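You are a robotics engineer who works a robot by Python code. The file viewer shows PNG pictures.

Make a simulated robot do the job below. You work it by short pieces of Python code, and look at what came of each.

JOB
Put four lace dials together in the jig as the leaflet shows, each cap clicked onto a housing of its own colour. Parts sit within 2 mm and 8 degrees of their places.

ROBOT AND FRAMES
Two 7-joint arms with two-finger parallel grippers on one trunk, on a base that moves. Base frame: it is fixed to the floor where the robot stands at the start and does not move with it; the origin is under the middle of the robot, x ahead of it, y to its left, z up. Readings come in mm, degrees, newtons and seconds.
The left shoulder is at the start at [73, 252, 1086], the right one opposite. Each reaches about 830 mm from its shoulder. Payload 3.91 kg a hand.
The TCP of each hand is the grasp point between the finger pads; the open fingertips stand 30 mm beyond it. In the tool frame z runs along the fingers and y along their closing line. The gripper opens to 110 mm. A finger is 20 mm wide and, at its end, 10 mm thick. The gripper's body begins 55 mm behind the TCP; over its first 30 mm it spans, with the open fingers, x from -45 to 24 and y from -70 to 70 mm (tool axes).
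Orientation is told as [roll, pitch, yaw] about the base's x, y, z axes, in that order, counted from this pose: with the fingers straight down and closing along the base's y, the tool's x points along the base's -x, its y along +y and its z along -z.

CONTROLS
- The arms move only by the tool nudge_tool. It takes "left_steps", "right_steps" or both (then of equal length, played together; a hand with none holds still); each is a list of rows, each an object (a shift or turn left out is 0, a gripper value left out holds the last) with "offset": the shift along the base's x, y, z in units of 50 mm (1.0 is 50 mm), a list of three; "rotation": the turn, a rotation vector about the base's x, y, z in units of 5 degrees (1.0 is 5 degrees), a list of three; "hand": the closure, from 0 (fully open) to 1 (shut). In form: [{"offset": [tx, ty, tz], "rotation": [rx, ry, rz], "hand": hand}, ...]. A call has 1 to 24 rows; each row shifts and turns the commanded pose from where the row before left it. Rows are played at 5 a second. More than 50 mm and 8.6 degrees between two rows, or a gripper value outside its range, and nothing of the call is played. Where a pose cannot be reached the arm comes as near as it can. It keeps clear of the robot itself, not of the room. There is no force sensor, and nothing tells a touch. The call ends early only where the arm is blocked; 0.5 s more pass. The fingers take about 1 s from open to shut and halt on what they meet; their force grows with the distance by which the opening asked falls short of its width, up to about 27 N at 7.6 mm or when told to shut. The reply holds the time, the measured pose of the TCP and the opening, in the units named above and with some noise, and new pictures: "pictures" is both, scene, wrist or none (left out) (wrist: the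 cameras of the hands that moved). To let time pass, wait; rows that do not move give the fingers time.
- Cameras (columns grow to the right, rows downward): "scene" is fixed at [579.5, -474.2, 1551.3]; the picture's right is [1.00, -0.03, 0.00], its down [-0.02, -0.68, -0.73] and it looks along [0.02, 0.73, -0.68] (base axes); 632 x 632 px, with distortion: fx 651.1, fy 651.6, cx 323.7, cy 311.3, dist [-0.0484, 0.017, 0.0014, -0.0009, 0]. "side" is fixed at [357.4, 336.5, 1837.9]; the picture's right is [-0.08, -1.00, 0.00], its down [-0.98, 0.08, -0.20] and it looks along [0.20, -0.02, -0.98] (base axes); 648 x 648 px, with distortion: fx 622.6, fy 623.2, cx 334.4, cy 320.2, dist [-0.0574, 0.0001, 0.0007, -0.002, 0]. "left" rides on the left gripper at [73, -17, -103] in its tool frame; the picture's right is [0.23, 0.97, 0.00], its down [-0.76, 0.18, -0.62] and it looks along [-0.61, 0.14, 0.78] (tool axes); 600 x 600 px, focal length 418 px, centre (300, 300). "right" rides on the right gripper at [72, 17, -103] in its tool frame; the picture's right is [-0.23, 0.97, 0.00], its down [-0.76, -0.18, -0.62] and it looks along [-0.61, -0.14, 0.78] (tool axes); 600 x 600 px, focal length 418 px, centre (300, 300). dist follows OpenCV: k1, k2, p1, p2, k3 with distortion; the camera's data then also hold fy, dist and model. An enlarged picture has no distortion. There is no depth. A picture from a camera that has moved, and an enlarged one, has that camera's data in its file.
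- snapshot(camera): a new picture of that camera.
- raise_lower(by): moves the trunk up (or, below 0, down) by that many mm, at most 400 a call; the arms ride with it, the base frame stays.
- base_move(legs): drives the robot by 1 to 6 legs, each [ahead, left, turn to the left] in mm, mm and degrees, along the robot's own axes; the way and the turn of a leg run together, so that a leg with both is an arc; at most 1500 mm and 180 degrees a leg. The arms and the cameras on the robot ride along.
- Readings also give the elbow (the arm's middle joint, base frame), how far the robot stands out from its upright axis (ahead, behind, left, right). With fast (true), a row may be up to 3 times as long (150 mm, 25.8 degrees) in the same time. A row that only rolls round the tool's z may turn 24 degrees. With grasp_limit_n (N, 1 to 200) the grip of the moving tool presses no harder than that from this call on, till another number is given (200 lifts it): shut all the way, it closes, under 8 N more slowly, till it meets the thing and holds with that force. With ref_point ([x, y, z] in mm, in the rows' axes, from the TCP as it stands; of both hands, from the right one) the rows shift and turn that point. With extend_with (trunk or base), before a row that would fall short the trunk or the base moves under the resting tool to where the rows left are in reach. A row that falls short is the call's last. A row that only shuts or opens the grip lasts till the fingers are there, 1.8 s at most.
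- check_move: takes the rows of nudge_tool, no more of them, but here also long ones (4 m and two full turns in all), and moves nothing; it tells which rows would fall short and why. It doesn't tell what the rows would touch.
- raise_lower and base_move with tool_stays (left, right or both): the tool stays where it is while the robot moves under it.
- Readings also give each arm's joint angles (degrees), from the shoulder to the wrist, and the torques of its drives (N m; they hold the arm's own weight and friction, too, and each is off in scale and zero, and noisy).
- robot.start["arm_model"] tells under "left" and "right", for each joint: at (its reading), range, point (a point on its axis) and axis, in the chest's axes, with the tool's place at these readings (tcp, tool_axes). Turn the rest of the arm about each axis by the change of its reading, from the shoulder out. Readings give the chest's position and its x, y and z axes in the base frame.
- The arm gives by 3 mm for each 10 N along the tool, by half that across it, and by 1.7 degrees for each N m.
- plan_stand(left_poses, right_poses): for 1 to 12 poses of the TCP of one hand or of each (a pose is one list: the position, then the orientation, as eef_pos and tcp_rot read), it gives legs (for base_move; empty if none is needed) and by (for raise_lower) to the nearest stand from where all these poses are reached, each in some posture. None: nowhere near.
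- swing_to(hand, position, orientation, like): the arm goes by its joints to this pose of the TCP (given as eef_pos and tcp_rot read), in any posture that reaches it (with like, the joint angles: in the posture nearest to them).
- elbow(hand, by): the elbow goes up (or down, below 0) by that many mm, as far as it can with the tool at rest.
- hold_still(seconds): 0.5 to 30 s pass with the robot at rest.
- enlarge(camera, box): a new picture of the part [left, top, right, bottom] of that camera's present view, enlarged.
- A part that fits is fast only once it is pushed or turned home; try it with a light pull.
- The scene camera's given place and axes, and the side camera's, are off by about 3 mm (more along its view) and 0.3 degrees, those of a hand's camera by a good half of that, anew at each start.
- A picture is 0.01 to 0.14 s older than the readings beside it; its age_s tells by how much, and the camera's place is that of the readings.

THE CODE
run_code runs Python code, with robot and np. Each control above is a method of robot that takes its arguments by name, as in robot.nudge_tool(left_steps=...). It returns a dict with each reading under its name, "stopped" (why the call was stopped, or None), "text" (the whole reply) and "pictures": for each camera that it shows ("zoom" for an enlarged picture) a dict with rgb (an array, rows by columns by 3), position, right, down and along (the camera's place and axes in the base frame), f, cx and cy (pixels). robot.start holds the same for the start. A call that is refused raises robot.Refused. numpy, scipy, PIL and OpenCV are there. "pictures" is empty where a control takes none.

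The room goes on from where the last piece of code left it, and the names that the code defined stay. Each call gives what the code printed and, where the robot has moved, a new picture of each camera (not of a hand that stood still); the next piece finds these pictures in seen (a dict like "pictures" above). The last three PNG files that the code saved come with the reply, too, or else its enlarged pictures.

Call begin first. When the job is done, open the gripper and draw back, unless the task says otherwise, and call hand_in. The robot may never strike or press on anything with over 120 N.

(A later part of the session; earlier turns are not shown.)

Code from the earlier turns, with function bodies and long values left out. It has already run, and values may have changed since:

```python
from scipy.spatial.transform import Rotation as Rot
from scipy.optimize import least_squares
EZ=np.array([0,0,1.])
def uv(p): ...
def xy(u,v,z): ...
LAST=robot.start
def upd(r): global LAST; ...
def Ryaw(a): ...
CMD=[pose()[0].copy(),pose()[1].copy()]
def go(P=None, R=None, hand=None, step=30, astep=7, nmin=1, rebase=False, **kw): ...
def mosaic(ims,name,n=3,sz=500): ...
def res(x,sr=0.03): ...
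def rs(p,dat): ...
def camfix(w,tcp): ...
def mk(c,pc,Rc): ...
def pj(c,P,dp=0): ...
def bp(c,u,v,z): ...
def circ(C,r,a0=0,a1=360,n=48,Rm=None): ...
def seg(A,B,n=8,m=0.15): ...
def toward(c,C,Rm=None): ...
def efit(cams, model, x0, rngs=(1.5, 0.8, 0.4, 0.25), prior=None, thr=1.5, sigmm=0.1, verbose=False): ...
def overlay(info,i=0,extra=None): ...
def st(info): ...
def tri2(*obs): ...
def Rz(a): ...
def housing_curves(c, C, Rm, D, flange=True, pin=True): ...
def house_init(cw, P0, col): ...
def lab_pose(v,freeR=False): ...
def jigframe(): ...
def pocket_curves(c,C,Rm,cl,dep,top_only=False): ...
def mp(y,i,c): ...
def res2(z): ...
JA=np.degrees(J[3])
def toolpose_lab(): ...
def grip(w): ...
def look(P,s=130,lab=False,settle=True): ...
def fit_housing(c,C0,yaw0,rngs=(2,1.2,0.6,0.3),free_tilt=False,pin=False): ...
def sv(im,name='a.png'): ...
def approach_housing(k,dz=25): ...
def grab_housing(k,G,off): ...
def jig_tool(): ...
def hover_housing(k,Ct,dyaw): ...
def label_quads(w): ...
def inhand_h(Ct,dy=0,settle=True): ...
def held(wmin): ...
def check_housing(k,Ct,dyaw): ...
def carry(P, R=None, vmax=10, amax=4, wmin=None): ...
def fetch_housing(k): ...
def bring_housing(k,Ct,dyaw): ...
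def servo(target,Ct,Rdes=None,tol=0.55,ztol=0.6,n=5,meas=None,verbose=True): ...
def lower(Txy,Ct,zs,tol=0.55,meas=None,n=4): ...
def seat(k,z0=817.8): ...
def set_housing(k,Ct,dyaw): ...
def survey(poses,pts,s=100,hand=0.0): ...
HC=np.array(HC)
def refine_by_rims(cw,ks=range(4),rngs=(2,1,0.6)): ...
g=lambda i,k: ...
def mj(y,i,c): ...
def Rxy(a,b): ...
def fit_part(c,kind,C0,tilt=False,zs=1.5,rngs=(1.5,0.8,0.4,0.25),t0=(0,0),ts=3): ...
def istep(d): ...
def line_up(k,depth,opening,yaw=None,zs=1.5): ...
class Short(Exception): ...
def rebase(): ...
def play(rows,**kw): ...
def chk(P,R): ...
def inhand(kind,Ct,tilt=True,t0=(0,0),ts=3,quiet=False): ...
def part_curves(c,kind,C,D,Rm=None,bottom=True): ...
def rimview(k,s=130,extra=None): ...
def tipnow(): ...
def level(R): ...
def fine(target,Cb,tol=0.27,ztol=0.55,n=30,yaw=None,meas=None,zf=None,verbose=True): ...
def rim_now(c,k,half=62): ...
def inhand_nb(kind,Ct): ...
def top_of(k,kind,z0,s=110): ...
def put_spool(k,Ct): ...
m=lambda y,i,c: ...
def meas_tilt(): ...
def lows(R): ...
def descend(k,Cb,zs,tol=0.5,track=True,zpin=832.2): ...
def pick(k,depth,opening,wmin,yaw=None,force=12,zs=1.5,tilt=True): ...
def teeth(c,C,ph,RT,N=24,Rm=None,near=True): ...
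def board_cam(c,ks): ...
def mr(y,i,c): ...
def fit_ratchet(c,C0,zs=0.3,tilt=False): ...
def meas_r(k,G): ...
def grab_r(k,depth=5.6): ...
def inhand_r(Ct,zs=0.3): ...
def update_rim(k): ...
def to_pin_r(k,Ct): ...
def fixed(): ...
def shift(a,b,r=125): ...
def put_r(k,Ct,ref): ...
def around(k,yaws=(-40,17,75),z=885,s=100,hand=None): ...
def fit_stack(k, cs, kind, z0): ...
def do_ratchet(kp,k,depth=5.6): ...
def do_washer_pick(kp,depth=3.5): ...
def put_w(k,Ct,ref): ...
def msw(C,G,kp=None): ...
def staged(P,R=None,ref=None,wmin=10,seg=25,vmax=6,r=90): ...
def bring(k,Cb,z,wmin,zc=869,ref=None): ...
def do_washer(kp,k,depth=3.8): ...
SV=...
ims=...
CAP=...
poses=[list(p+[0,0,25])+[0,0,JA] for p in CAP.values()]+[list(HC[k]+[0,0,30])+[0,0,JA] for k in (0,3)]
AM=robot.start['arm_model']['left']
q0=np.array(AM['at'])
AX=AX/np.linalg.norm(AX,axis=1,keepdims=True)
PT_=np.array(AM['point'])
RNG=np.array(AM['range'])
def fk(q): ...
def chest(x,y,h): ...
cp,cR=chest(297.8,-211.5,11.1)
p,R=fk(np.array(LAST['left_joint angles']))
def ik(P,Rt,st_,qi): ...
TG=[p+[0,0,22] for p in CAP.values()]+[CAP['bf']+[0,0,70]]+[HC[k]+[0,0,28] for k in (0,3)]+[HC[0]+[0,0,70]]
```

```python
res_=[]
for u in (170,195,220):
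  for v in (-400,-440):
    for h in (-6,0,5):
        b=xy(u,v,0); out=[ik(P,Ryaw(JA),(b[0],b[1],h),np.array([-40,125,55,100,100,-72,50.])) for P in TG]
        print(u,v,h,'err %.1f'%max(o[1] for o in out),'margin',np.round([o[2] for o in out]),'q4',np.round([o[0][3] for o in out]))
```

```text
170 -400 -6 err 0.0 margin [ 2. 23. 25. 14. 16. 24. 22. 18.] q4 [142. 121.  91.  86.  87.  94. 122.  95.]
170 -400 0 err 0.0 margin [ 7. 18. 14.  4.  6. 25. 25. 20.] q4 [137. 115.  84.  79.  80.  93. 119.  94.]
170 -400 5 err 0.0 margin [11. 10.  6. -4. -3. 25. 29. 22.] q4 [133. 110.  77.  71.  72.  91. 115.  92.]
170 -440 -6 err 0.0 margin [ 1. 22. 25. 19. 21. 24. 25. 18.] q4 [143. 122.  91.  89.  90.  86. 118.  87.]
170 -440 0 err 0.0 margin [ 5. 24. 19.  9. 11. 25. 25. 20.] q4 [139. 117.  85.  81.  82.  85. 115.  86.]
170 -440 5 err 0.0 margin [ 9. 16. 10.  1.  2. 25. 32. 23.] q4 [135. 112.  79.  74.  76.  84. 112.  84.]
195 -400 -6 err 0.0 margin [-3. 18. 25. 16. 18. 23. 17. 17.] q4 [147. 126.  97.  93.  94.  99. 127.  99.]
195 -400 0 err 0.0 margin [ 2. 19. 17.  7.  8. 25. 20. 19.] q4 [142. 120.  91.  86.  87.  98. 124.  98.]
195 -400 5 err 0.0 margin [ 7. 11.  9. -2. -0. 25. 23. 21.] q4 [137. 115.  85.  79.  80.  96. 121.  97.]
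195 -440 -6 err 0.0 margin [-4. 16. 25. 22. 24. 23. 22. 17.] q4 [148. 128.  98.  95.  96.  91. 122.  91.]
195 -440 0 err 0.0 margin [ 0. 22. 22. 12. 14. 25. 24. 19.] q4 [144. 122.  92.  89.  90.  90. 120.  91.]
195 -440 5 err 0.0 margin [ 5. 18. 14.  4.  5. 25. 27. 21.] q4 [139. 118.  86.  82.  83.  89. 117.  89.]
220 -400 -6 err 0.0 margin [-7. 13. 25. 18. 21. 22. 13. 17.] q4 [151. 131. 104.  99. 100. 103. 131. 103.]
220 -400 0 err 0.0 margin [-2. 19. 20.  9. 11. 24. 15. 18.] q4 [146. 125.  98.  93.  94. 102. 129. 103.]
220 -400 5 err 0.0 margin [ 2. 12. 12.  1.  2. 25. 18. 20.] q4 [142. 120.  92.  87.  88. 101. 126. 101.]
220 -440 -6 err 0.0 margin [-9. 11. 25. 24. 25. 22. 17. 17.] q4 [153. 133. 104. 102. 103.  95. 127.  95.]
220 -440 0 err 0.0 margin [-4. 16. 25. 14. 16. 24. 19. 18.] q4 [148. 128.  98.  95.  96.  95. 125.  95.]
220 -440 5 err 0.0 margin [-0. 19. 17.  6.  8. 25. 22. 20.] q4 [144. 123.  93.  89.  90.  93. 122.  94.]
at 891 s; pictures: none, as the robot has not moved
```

```python
r=upd(robot.base_move(legs=[[-45,-146,0],[0,0,-12]])); print(r['text']); rebase()
for n,p in CAP.items(): print(n,chk(p+[0,0,22],Ryaw(JA)))
for k in (0,3): print(k,chk(HC[k]+[0,0,25],Ryaw(JA)))
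```

```text
clock: 893.7
left_eef_pos: [735.2, -74.2, 927.7]
left_tcp_rot: [0.1, 0.2, 4.5]
left_gripper_width: 99.4
left_joint angles: [-17.3, 125.5, 44.6, 118.4, 106.5, -71.8, 57.3]
left_joint torques: [11.82, 4.13, 6.34, -2.9, -0.12, 0.11, 0.15]
left_elbow: [531.3, 141.5, 1207.1]
right_eef_pos: [518.0, -751.5, 1050.4]
right_tcp_rot: [-0.1, -0.1, -0.8]
right_gripper_width: 110.0
right_joint angles: [128.1, 96.9, -56.6, 142.1, -56.6, 114.2, -127.7]
right_joint torques: [3.86, -1.53, 3.28, -2.23, 0.07, 0.01, 0.15]
right_elbow: [328.5, -952.3, 1100.5]
trunk travel left (down, up): [-347.0, 167.0]
robot x, y, heading: [282.2, -364.8, -1.0]
stands out: [501.0, 307.0, 590.0, 656.0]
chest position: [336.7, -365.0, 1093.1]
chest axes: [[0.8577, -0.0137, -0.514], [0.0161, 0.9999, 0.0001], [0.5139, -0.0084, 0.8578]]
pn every row is in reach
bn every row is in reach
pf every row is in reach
bf every row is in reach
0 every row is in reach
3 every row is in reach
at 894 s; pictures: scene, right, left, side
```

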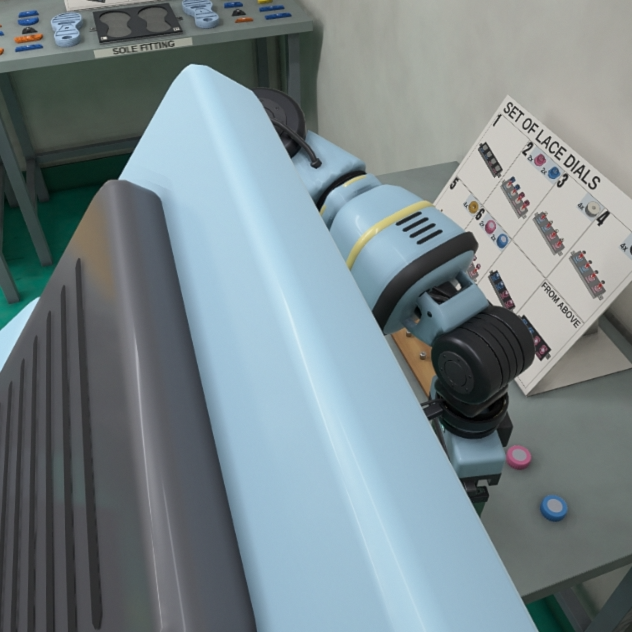

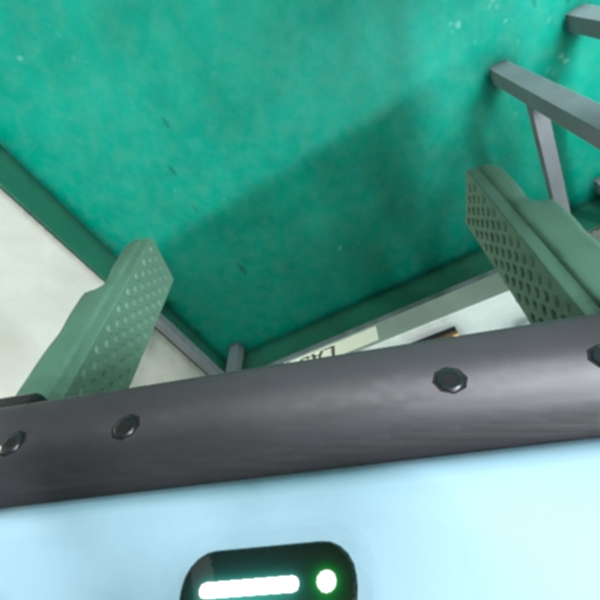

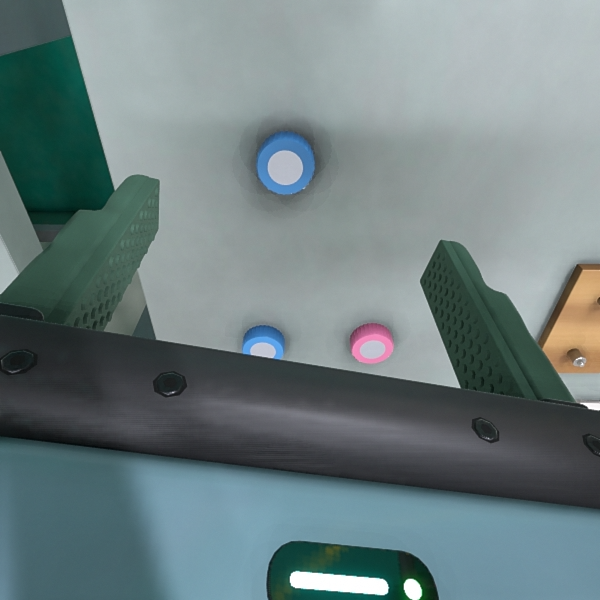

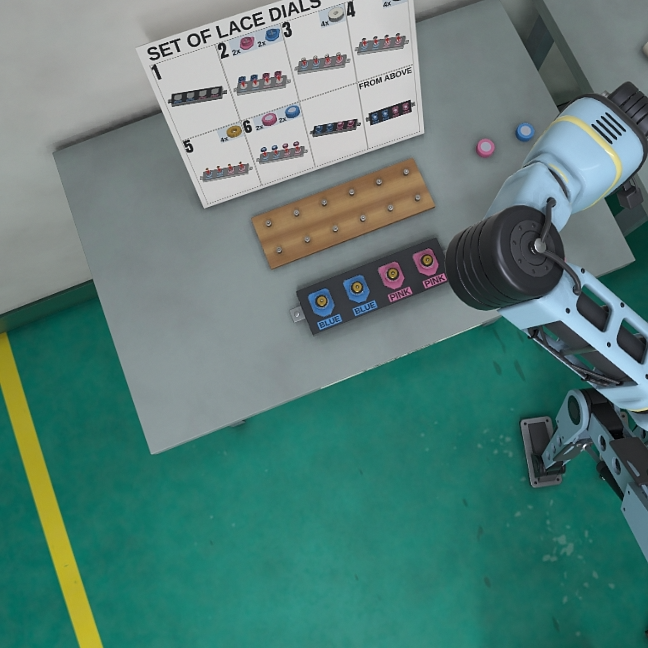

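```python
Pc=np.array([745.5,-77,811.]); CV=[]
for P,yaw in [(Pc+[0,0,62],JA),(Pc+[0,0,65],-60),(Pc+[0,0,65],-110),(Pc+[0,0,60],60),(Pc+[-40,-10,70],JA)]:
    go(P,Ryaw(yaw),hand=grip(70)); CV.append(look(Pc,130)); print(LAST['left_joint angles'])
mosaic([c['rgb'] for c in CV],'a.png',sz=600)
```

```text
[-23.8, 128.8, 41.1, 116.3, 101.9, -63.7, 71.0]
[-26.2, 126.6, 45.4, 116.6, 100.2, -66.8, -5.3]
[-28.9, 125.7, 48.2, 116.4, 98.9, -68.1, -54.9]
[-22.8, 129.9, 39.1, 116.2, 102.7, -62.0, 113.3]
[-19.8, 126.4, 39.9, 125.4, 99.7, -64.2, 77.7]
at 910 s; pictures: scene, left, side, a.png
```

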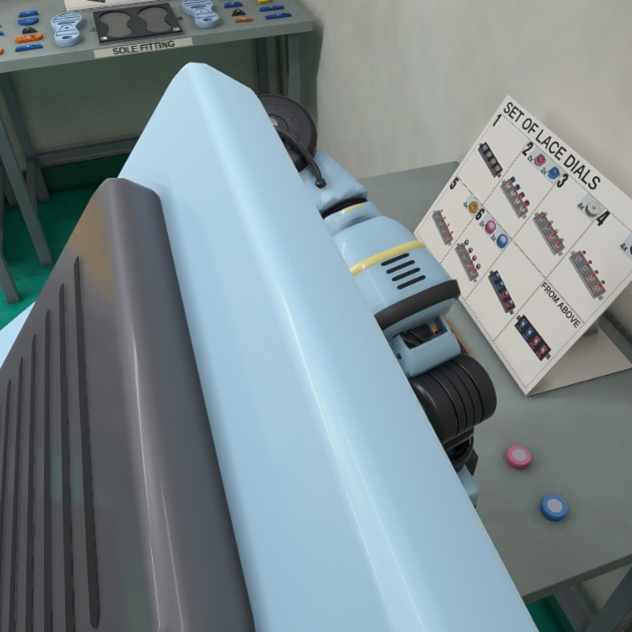

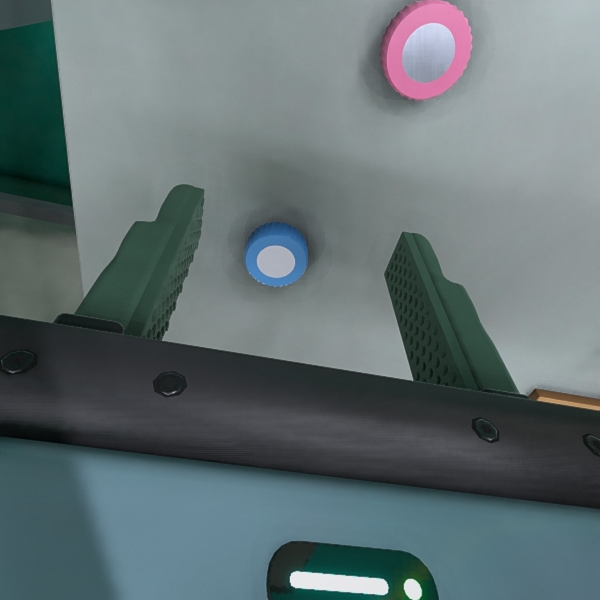

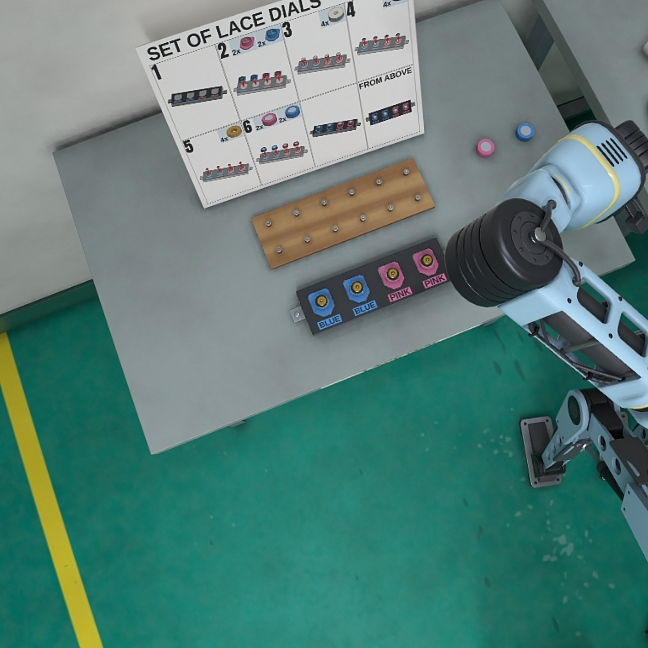

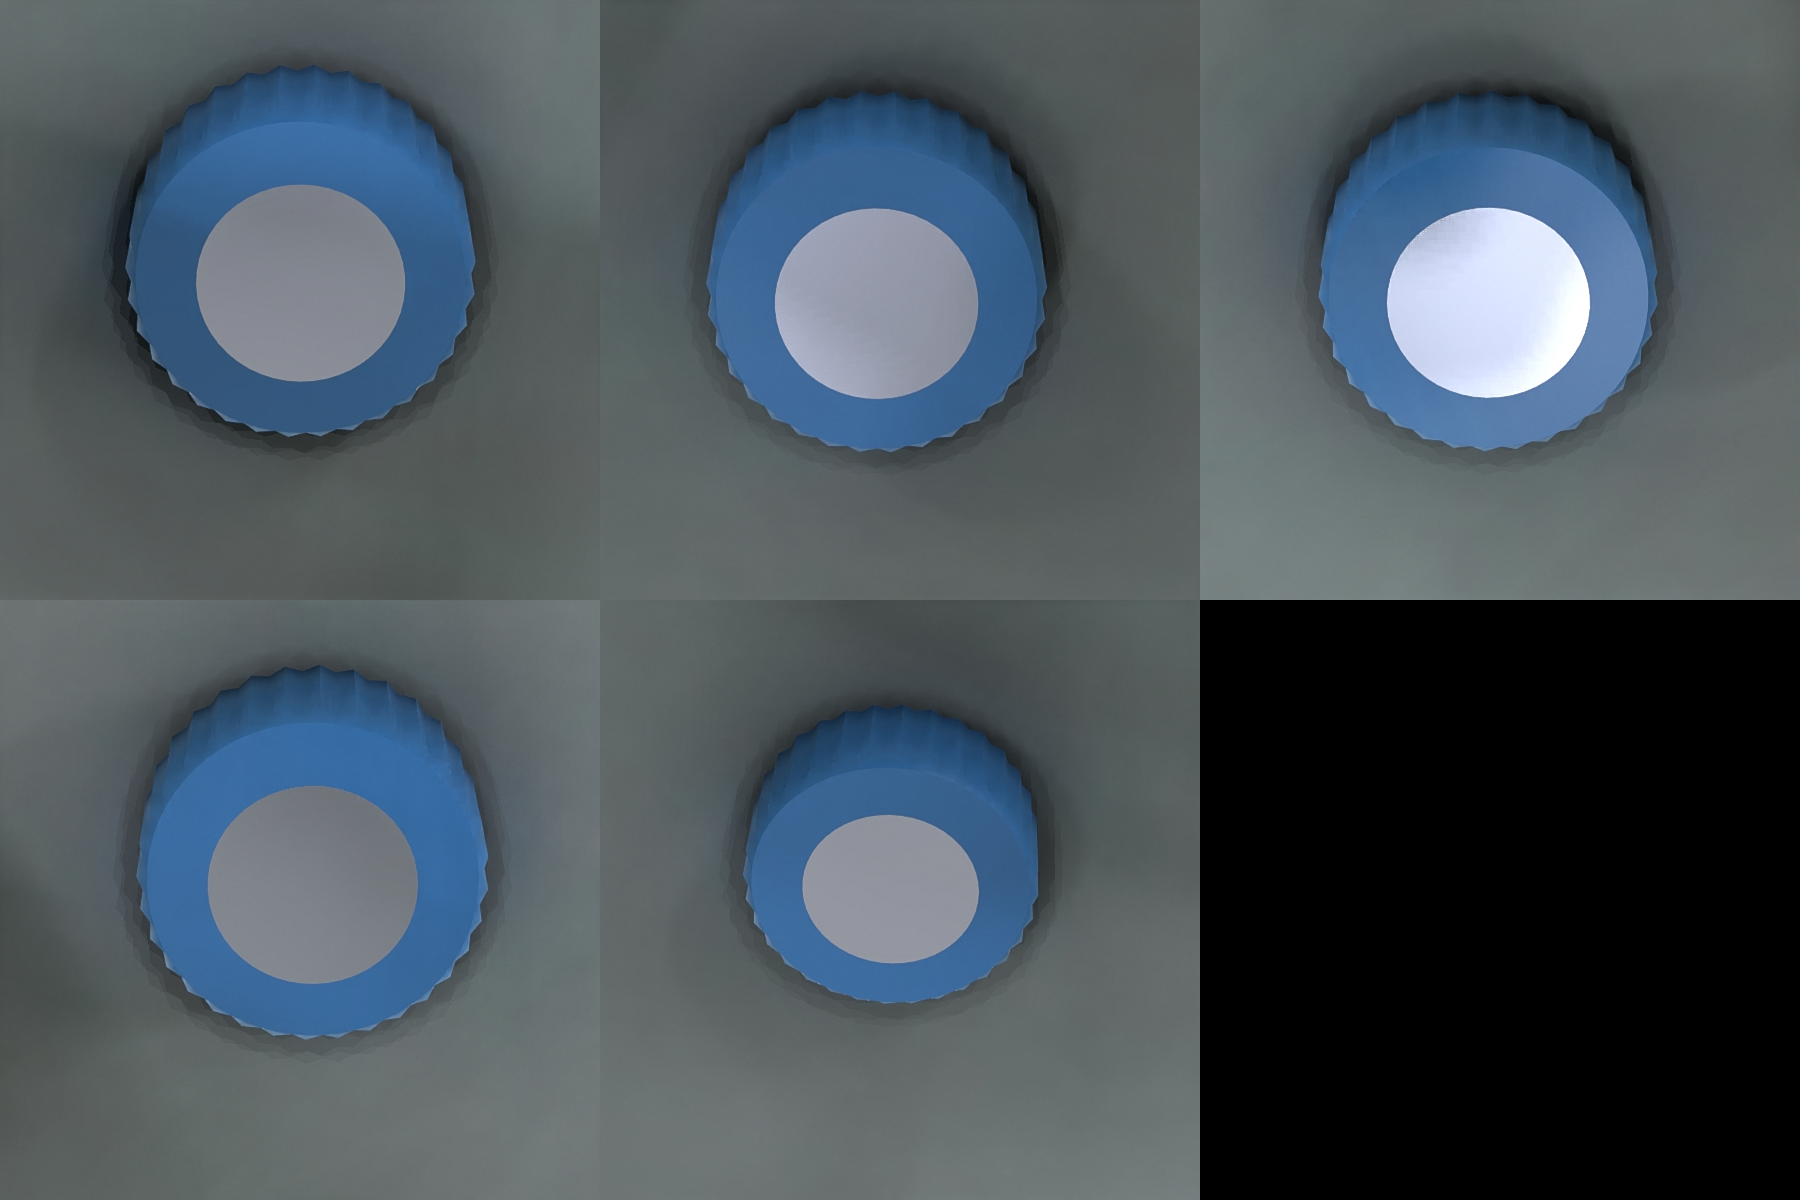

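```python
px=[(301,283),(277,304),(289,303),(313,285),(291,289)]
C0,e=tri2(*[(c,*p) for c,p in zip(CV,px)]); print(C0,e)
d0=[]
for c,p in zip(CV,px):
    d=c['Rc']@np.array([(p[0]-c['cx'])/c['f'],(p[1]-c['cy'])/c['f'],1]); d/=np.linalg.norm(d); r_=C0-c['pc']; d0.append(r_-d*(r_@d))
r0=np.linalg.norm(bp(CV[0],196,283,C0[2])-bp(CV[0],405,283,C0[2]))/2; r1=np.linalg.norm(bp(CV[0],126,268,C0[2]-1)-bp(CV[0],475,264,C0[2]-1))/2; print(r0,r1)
y1,inf=efit(CV,lambda y,i,c:[(*circ(y[:3]-y[4+3*i:7+3*i],y[3]),None)],np.r_[C0,r0,np.ravel(d0)],rngs=(1,0.5,0.25),prior=lambda y:y[4:]/0.5*0.5); print(y1,st(inf))
dd=y1[4:].reshape(-1,3)
def knurl(c,C,ph,Rt,Rr,N,a0,a1,Rm=None):
    Rm=np.eye(3) if Rm is None else Rm
    a=np.linspace(a0,a1,110); t=((a-ph)/(360/N))%1; r=Rr+(Rt-Rr)*np.abs(2*t-1); a=np.radians(a)
    P=np.stack([r*np.cos(a),r*np.sin(a),0*a],1); T=np.stack([-np.sin(a),np.cos(a),0*a],1)
    return P@Rm.T+C,T@Rm.T
for N in (28,30,32):
    best=None
    for ph in (0,4,8):
        def m(y,i,c):
            C=y1[:3]-dd[i]; a=toward(c,C)
            return [(*knurl(c,C-y[3]*EZ,y[0],y[1],y[2],N,a-60,a+60),None),(*knurl(c,C-y[4]*EZ,y[0],y[1],y[2],N,a+110,a+250),None)]
        y2,inf=efit(CV,m,[ph,r1,r1-0.55,12,0.8],rngs=(1.2,0.6,0.3))
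        if best is None or inf['inl']>best[1]['inl']: best=(y2,inf)
    print(N,best[0],st(best[1]))
    if N==30: y2,inf2=best
mosaic([overlay(inf2,i) for i in (0,2,4)],'a.png',sz=600)
```

```text
[744.34 -78.02 810.88] [0.42 0.66 0.6  0.22 0.42]
9.528907230493838 15.918450154244097
[744.26 -77.96 811.38   9.51  -0.02  -0.36   0.08   0.29   0.39  -1.29  -0.22  -0.2    0.64   0.01  -0.27   0.24  -0.04   0.56  -0.29] inl 255/255/240 med 0.004
28 [-0.91 15.6  15.68 12.32  1.01] inl 451/1065/1100 med 0.118
30 [11.41 15.7  15.55 12.37  0.98] inl 473/1063/1100 med 0.113
32 [-2.69 15.45 15.97 12.25  1.14] inl 1053/1097/1100 med 0.019
at 910 s; pictures: a.png
```

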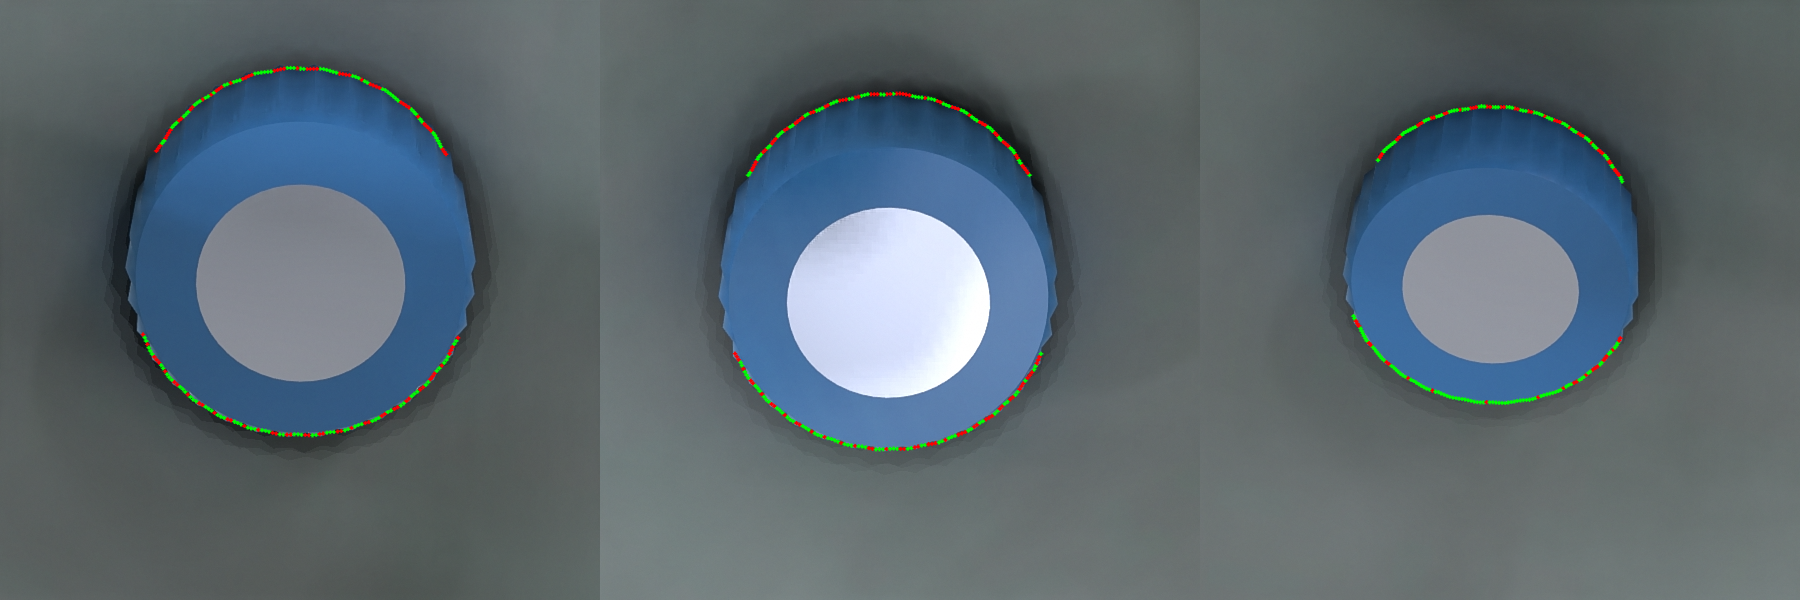

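```python
RD=9.51; HCAP=12.2; ZCAP=811.8
def fit_cap(c,C0,zs=1.5,tilt=False,ts=2):
    best=None
    for dx,dy in [(0,0),(2,0),(-2,0),(0,2),(0,-2)]:
        yy,inf=efit([c],lambda y,i,c:[(*circ(y[:3],RD,n=72,Rm=Rxy(*y[3:5])),None)],np.r_[C0+[dx,dy,0],0,0],rngs=(2.5,1.2,0.5,0.25),prior=lambda y:np.r_[(y[2]-C0[2])/zs,y[3:]/(ts if tilt else 0.02)])
        if best is None or inf['inl']>best[1]['inl']: best=(yy,inf)
        if inf['inl']>0.85*inf['tot']: break
    return best
def inhand_c(Ct):
    c=look(CMD[0]+CMD[1]@Ct,130); yy,inf=fit_cap(c,c['tool']+c['R']@Ct,tilt=True); Ct=c['R'].T@(yy[:3]-c['tool'])
    print('w',LAST['left_gripper_width'],'in hand',Ct,'tilt',yy[3:],st(inf)); return Ct,yy[3:],inf
def pick_cap(name,depth=9.0):
    go(np.r_[CMD[0][:2],max(CMD[0][2],878)],step=15); rebase()
    C=np.r_[CAP[name][:2],ZCAP]; go(np.r_[C[:2],878],Ryaw(JA),hand=grip(46),step=25); up=depth+6
    go(C+[0,0,30-depth+up+5],step=12)
    for it in range(3):
        c=look(C,130); yy,inf=fit_cap(c,C); G=yy[:3]+[0,0,30-depth]; e=G+[0,0,up]-c['tool']; print('above',e,yy[:3],st(inf)); C[:2]=yy[:2]
        if inf['inl']<55 or np.linalg.norm(e)>9: sv(overlay(inf)); raise Short('bad fit')
        if np.abs(e).max()<1.3: break
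        istep(e)
    go(CMD[0]+np.round(e+[0,0,-up]),step=4)
    for it in range(3):
        c=look(C,130); yy,inf=fit_cap(c,C); e=yy[:3]+[0,0,30-depth]-c['tool']; print('at grip',e,st(inf))
        if inf['inl']<55 or np.linalg.norm(e)>4: sv(overlay(inf)); raise Short('bad fit')
        if np.abs(e).max()<0.7 or it==2: break
        istep(e)
    go(hand=1.0,grasp_limit_n=20); upd(robot.hold_still(seconds=0.5))
    carry(CMD[0]+[0,0,9],vmax=3)
    if not held(25): raise Short('lost')
    return inhand_c(np.array([0,0,30-depth-e[2]]))
CAP['bn'][:2]=y1[:2]
Ct,tl,inf=pick_cap('bn'); sv(overlay(inf))
```

```text
above [ 0.3  -2.03 -3.03] [745.05 -78.42 811.84] inl 75/75/72 med 0.005
above [ 0.35  0.05 -0.05] [744.44 -78.43 811.24] inl 75/75/72 med 0.005
at grip [-0.1   0.73 -0.43] inl 75/75/72 med 0.005
at grip [-0.13 -0.31 -0.53] inl 75/75/72 med 0.006
w 31.6 in hand [ 0.19 -0.03 21.39] tilt [0.04 0.14] inl 75/75/72 med 0.004
at 920 s; pictures: scene, left, side, a.png
```

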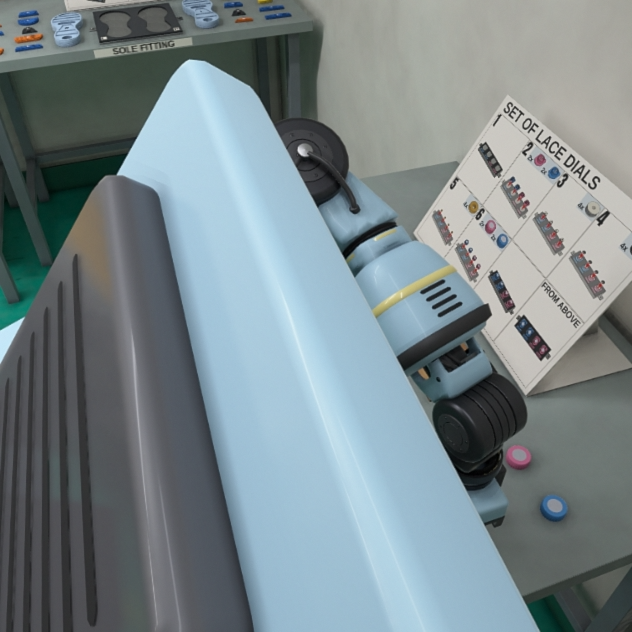

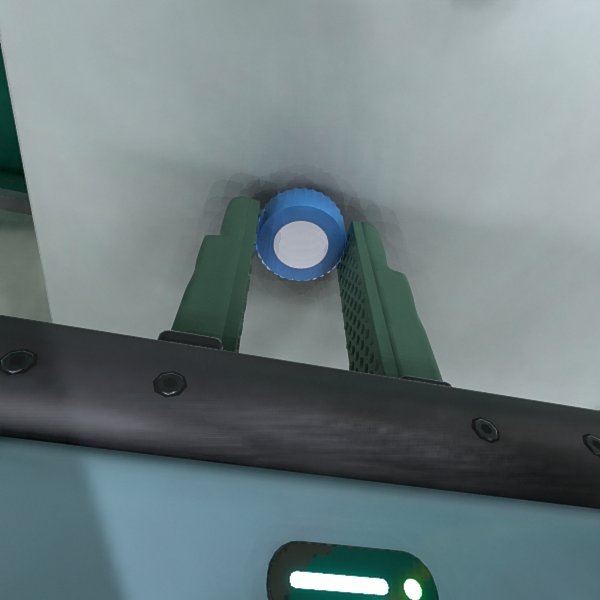

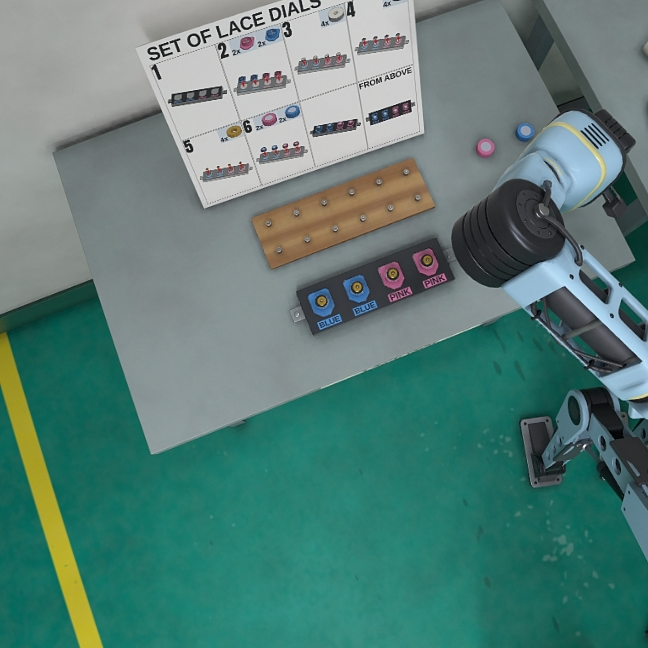

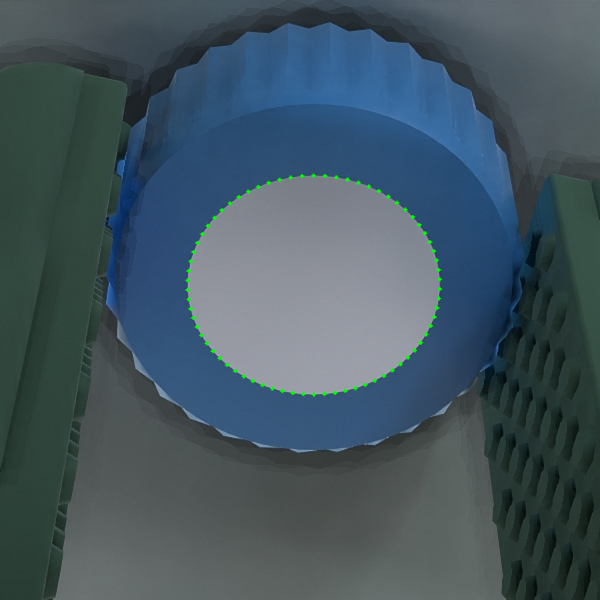

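```python
def route_cap(k,Ct):
    ref=fixed(); Cb=Ct+[0,0,HCAP]; zl=812+Cb[2]; zh=842+Cb[2]; Rd=Ryaw(JA); vk=uv(HC[k])[1]
    pts=[xy(729.5,-130,zl)]+([xy(729.5,10,zl)] if vk>60 else [])+[xy(729.5,vk,zl),xy(729.5,vk,zh),np.r_[HC[k][:2],zh]]
    for P in pts:
        rebase(); staged(P,Rd,ref=ref,wmin=25,seg=45,vmax=8,r=150)
    p,R=jig_tool(); e=np.r_[HC[k][:2],838]-(p+R@Cb); print('arrive',e)
    if np.abs(e).max()>8: raise Short('far off')
    istep(e)
    return ref
ref=route_cap(0,Ct)
Ct,tl,inf=inhand_c(Ct); Cb=Ct+[0,0,HCAP]
yy,inf2=update_rim(0)
mosaic([overlay(inf),overlay(inf2)],'a.png',n=2,sz=600); print(LAST['left_joint angles'])
```

```text
[(31.6, [0.0, 0.0], 0.99), (31.6, [0.0, 0.0], 0.99), (31.6, [0.0, 0.0], 0.98), (31.6, [0.0, 0.0], 0.98)]
[(31.6, [0.0, 0.0], 0.98), (31.6, [0.0, 0.0], 0.98), (31.6, [0.0, 0.0], 0.98), (31.6, [0.0, 0.0], 0.98)]
[(31.6, [0.0, 0.0], 0.98), (31.6, [0.0, 0.0], 0.96), (31.6, [0.0, 0.0], 0.94), (31.6, [0.0, 0.0], 0.93)]
[(31.6, [0.0, 0.0], 0.93)]
[(31.6, [0.0, 0.0], 0.94), (31.6, [0.0, 0.0], 0.95)]
arrive [-0.68  0.61 -3.65]
w 31.6 in hand [ 0.16 -0.03 21.41] tilt [-0.25 -0.2 ] inl 75/75/72 med 0.004
rim 0 [0.25 0.47] inl 12/23/40 med 0.098 whole [-0.07  0.01] inl 17/23/103 med 0.050
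[-5.5, 69.3, 53.8, 85.4, 71.9, -103.5, -3.9]
at 954 s; pictures: scene, left, side, a.png
```

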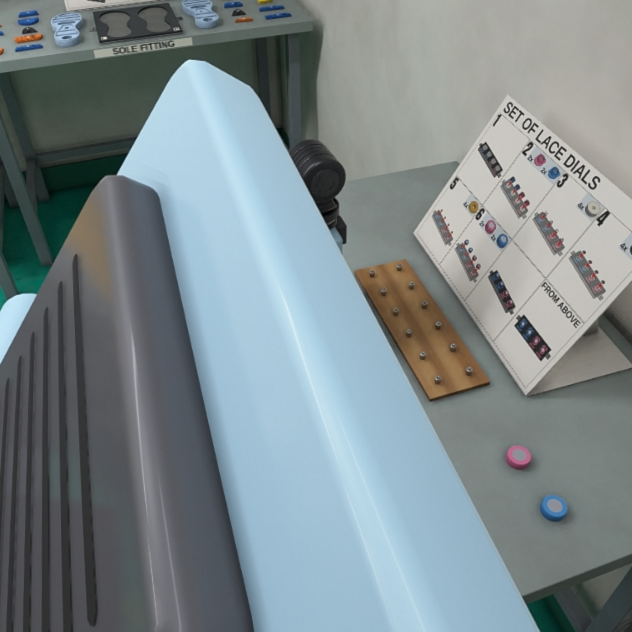

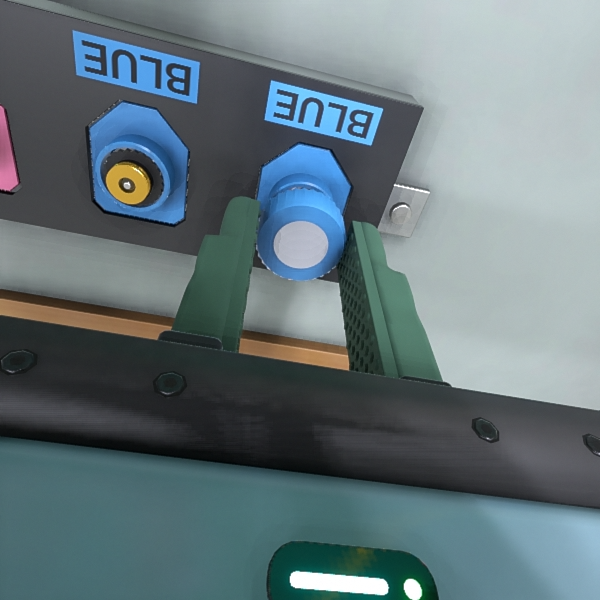

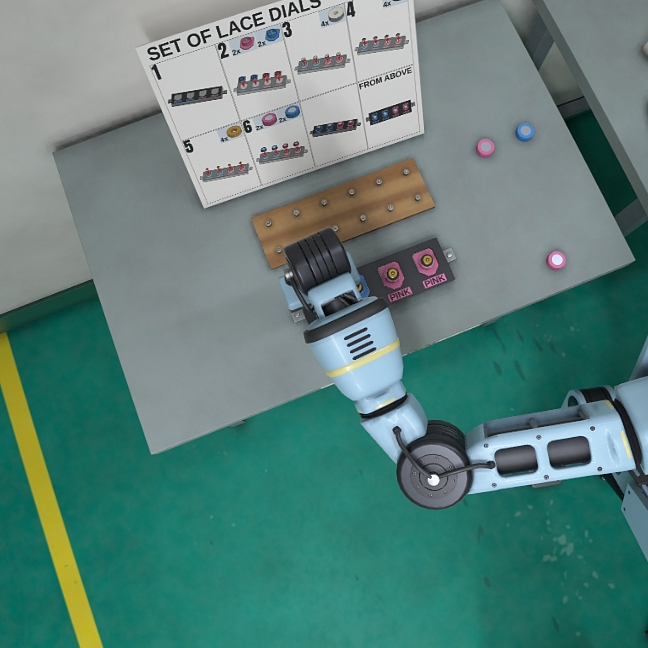

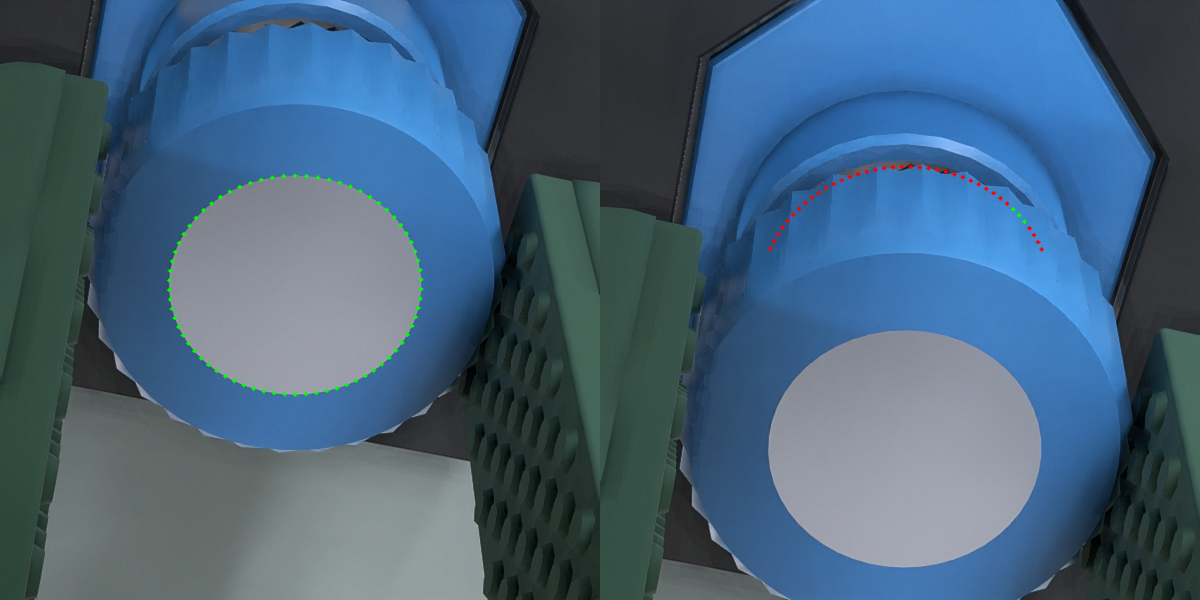

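```python
def cap_state(k,Ct):
    c=look(np.r_[HC[k][:2],834],150,lab=True); yy,inf=fit_cap(c,c['tool']+c['R']@Ct,tilt=True,zs=3)
    return c,yy,c['R'].T@(yy[:3]-c['tool']),inf
def lower_cap(k,Ct):
    Cb=Ct+[0,0,HCAP]
    fine(np.r_[HC[k][:2],835.0],Cb,tol=0.25)
    e,ok=descend(k,Cb,[831.0,828.0],track=False,zpin=820)
    if np.linalg.norm(e[:2])>0.42:
        fine(np.r_[HC[k][:2],829.0],Cb,tol=0.27); e,ok=descend(k,Cb,[828.0],track=False,zpin=820)
    return e
e=lower_cap(0,Ct)
c,yy,Ch,inf=cap_state(0,Ct); print(yy[:2]-HC[0][:2],yy[2:],Ch); ims=[c['rgb']]
z0=c['tool'][2]; zc0=CMD[0][2]
for dz in (-2,-1,-1,-1):
    go(CMD[0]+[0,0,dz]); c,yy,Ch,inf=cap_state(0,Ct); lag=(c['tool'][2]-z0)-(CMD[0][2]-zc0)
    print('cmd',CMD[0][2]-zc0,'lag %.2f'%lag,'cap off',yy[:2]-HC[0][:2],'top %.2f'%yy[2],'tilt',yy[3:],'in hand',Ch,LAST['left_joint torques']); ims.append(c['rgb'])
    if lag>1.6 or np.linalg.norm(Ch-Ct)>1: break
mosaic(ims,'a.png',n=3,sz=500)
```

```text
fine 2 [[0.13, -0.11, -2.78], [0.14, -0.08, 0.14]] rpy [-0.13 -0.05 16.84]
  z 831.0 err [0.19 0.05 0.14] w 31.6
  z 828.0 err [0.14 0.08 0.11] w 31.6
[-0.19 -0.08] [840.09  -0.03  -0.13] [ 0.17 -0.03 21.4 ]
cmd -2.0 lag -0.01 cap off [-0.18 -0.07] top 838.08 tilt [-0.03 -0.15] in hand [ 0.17 -0.03 21.4 ] [1.85, 14.88, 7.08, 0.82, -0.07, 0.01, 0.16]
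cmd -3.0 lag -0.02 cap off [-0.19 -0.05] top 837.07 tilt [-0.08 -0.26] in hand [ 0.17 -0.03 21.4 ] [1.92, 14.94, 6.85, 0.85, -0.07, 0.04, 0.14]
cmd -4.0 lag -0.07 cap off [-0.19 -0.03] top 836.02 tilt [-0.11 -0.2 ] in hand [ 0.17 -0.03 21.4 ] [1.71, 14.97, 7.04, 0.88, -0.08, 0.02, 0.18]
cmd -5.0 lag 0.30 cap off [-0.17 -0.03] top 835.39 tilt [-0.16 -0.23] in hand [ 0.17 -0.03 21.4 ] [1.67, 14.56, 6.37, 0.84, -0.1, 0.04, 0.14]
at 962 s; pictures: scene, left, side, a.png
```

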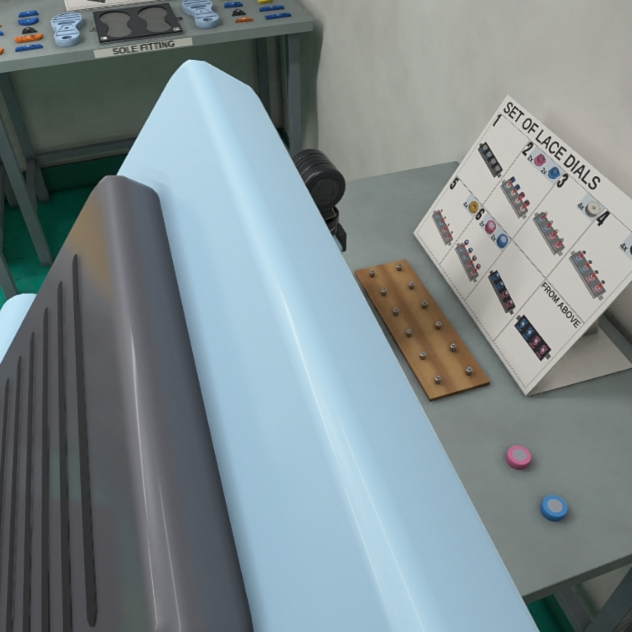

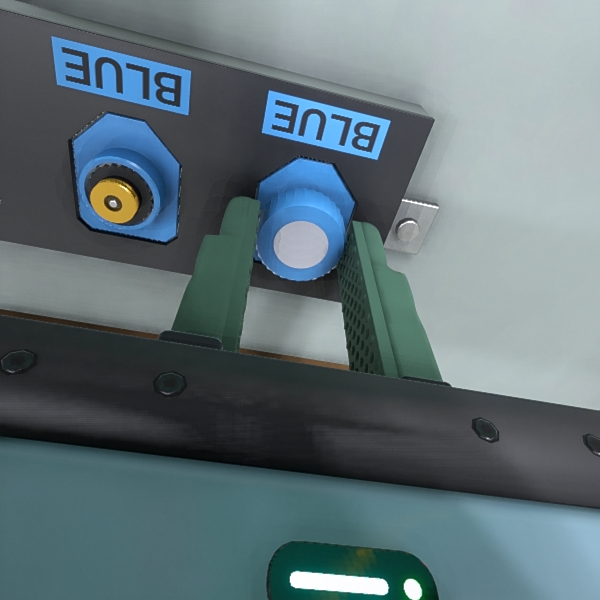

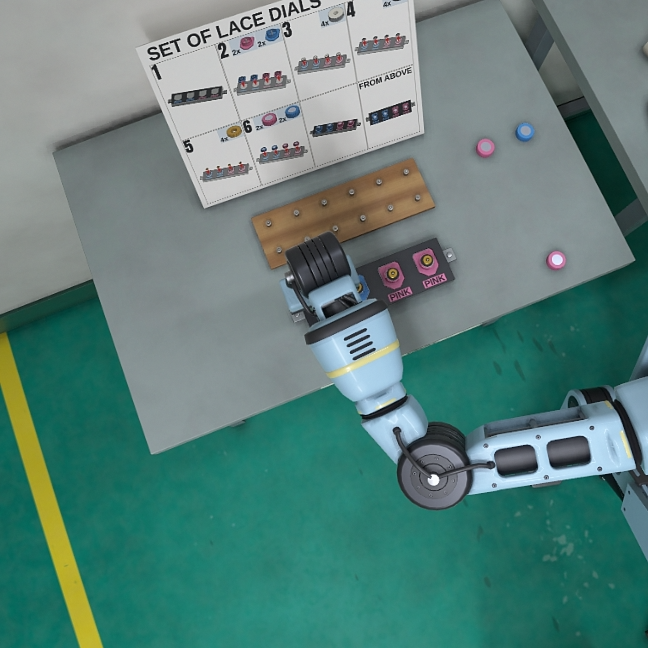

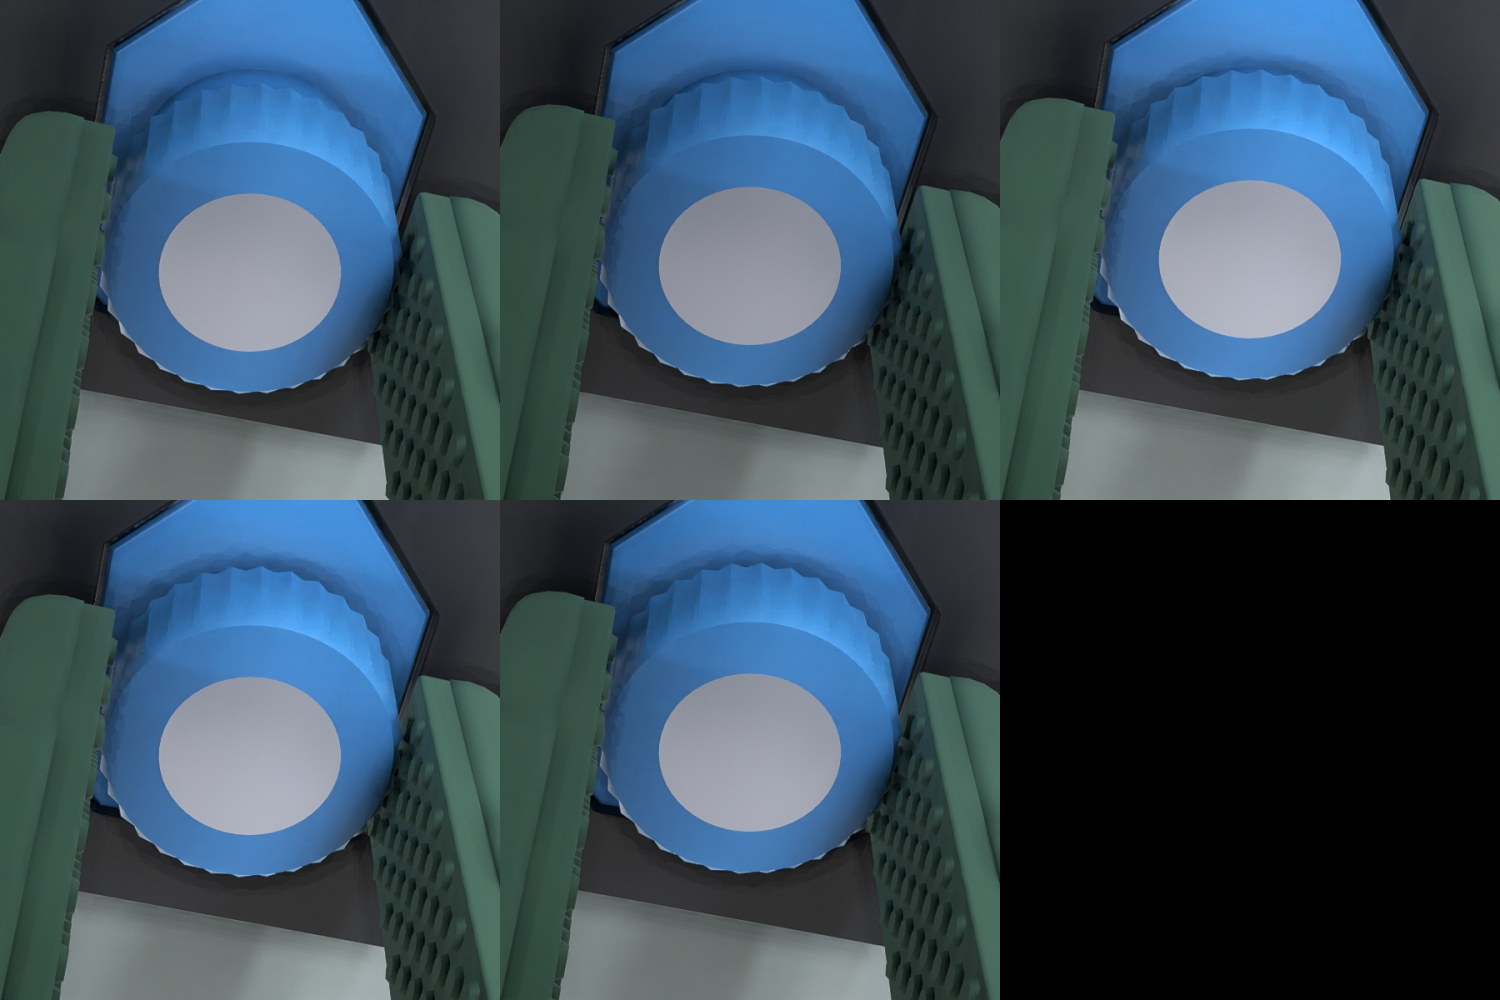

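```python
def jac_force(r=None):
    r=r or LAST; q=np.array(r['left_joint angles']); cR=np.array(r['chest axes']).T
    Jm=np.stack([(fk(q+np.eye(7)[j]*0.1)[0]-fk(q)[0])/np.radians(0.1)/1000 for j in range(7)],1)
    return cR@Jm
tau0=np.array([1.83,14.93,6.99,0.85,-0.07,0.02,0.16]); Jz=jac_force()[2]; print(Jz)
def fz(): return -float(Jz@(np.array(LAST['left_joint torques'])-tau0)/(Jz@Jz))
for i in range(7):
    go(CMD[0]+[0,0,-1]); c,yy,Ch,inf=cap_state(0,Ct); lag=(c['tool'][2]-z0)-(CMD[0][2]-zc0)
    print('cmd',CMD[0][2]-zc0,'lag %.2f'%lag,'F %.1f'%fz(),'cap off',yy[:2]-HC[0][:2],'top %.2f'%yy[2],'tilt',yy[3:],'in hand',Ch)
    if lag>6 or np.linalg.norm(Ch-Ct)>1.5 or fz()>28: break
sv(c['rgb'])
```

```text
[0.23 0.37 0.31 0.1  0.   0.   0.  ]
cmd -6.0 lag 1.16 F 1.7 cap off [-0.15  0.82] top 835.25 tilt [-0.12 -0.24] in hand [ 0.17 -0.03 21.4 ]
cmd -7.0 lag 2.48 F 4.6 cap off [0.03 0.52] top 835.57 tilt [-0.08 -0.25] in hand [ 0.17 -0.04 21.4 ]
cmd -8.0 lag 3.46 F 5.5 cap off [-0.07  0.38] top 835.55 tilt [ 0.12 -0.34] in hand [ 0.17 -0.03 21.4 ]
!! off by [-0.23 -0.23  4.94] []
cmd -9.0 lag 4.43 F 8.0 cap off [-0.23  0.18] top 835.52 tilt [ 0.15 -0.49] in hand [ 0.17 -0.03 21.4 ]
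!! off by [-0.33 -1.03  5.34] []
cmd -10.0 lag 5.27 F 11.5 cap off [-0.04 -0.07] top 835.42 tilt [ 0.15 -0.22] in hand [ 0.14 -0.03 21.34]
!! off by [-0.23 -1.33  6.34] []
cmd -11.0 lag 6.27 F 11.2 cap off [-0.   -0.28] top 835.42 tilt [ 0.14 -0.24] in hand [ 0.14 -0.03 21.34]
at 967 s; pictures: scene, side, a.png
```

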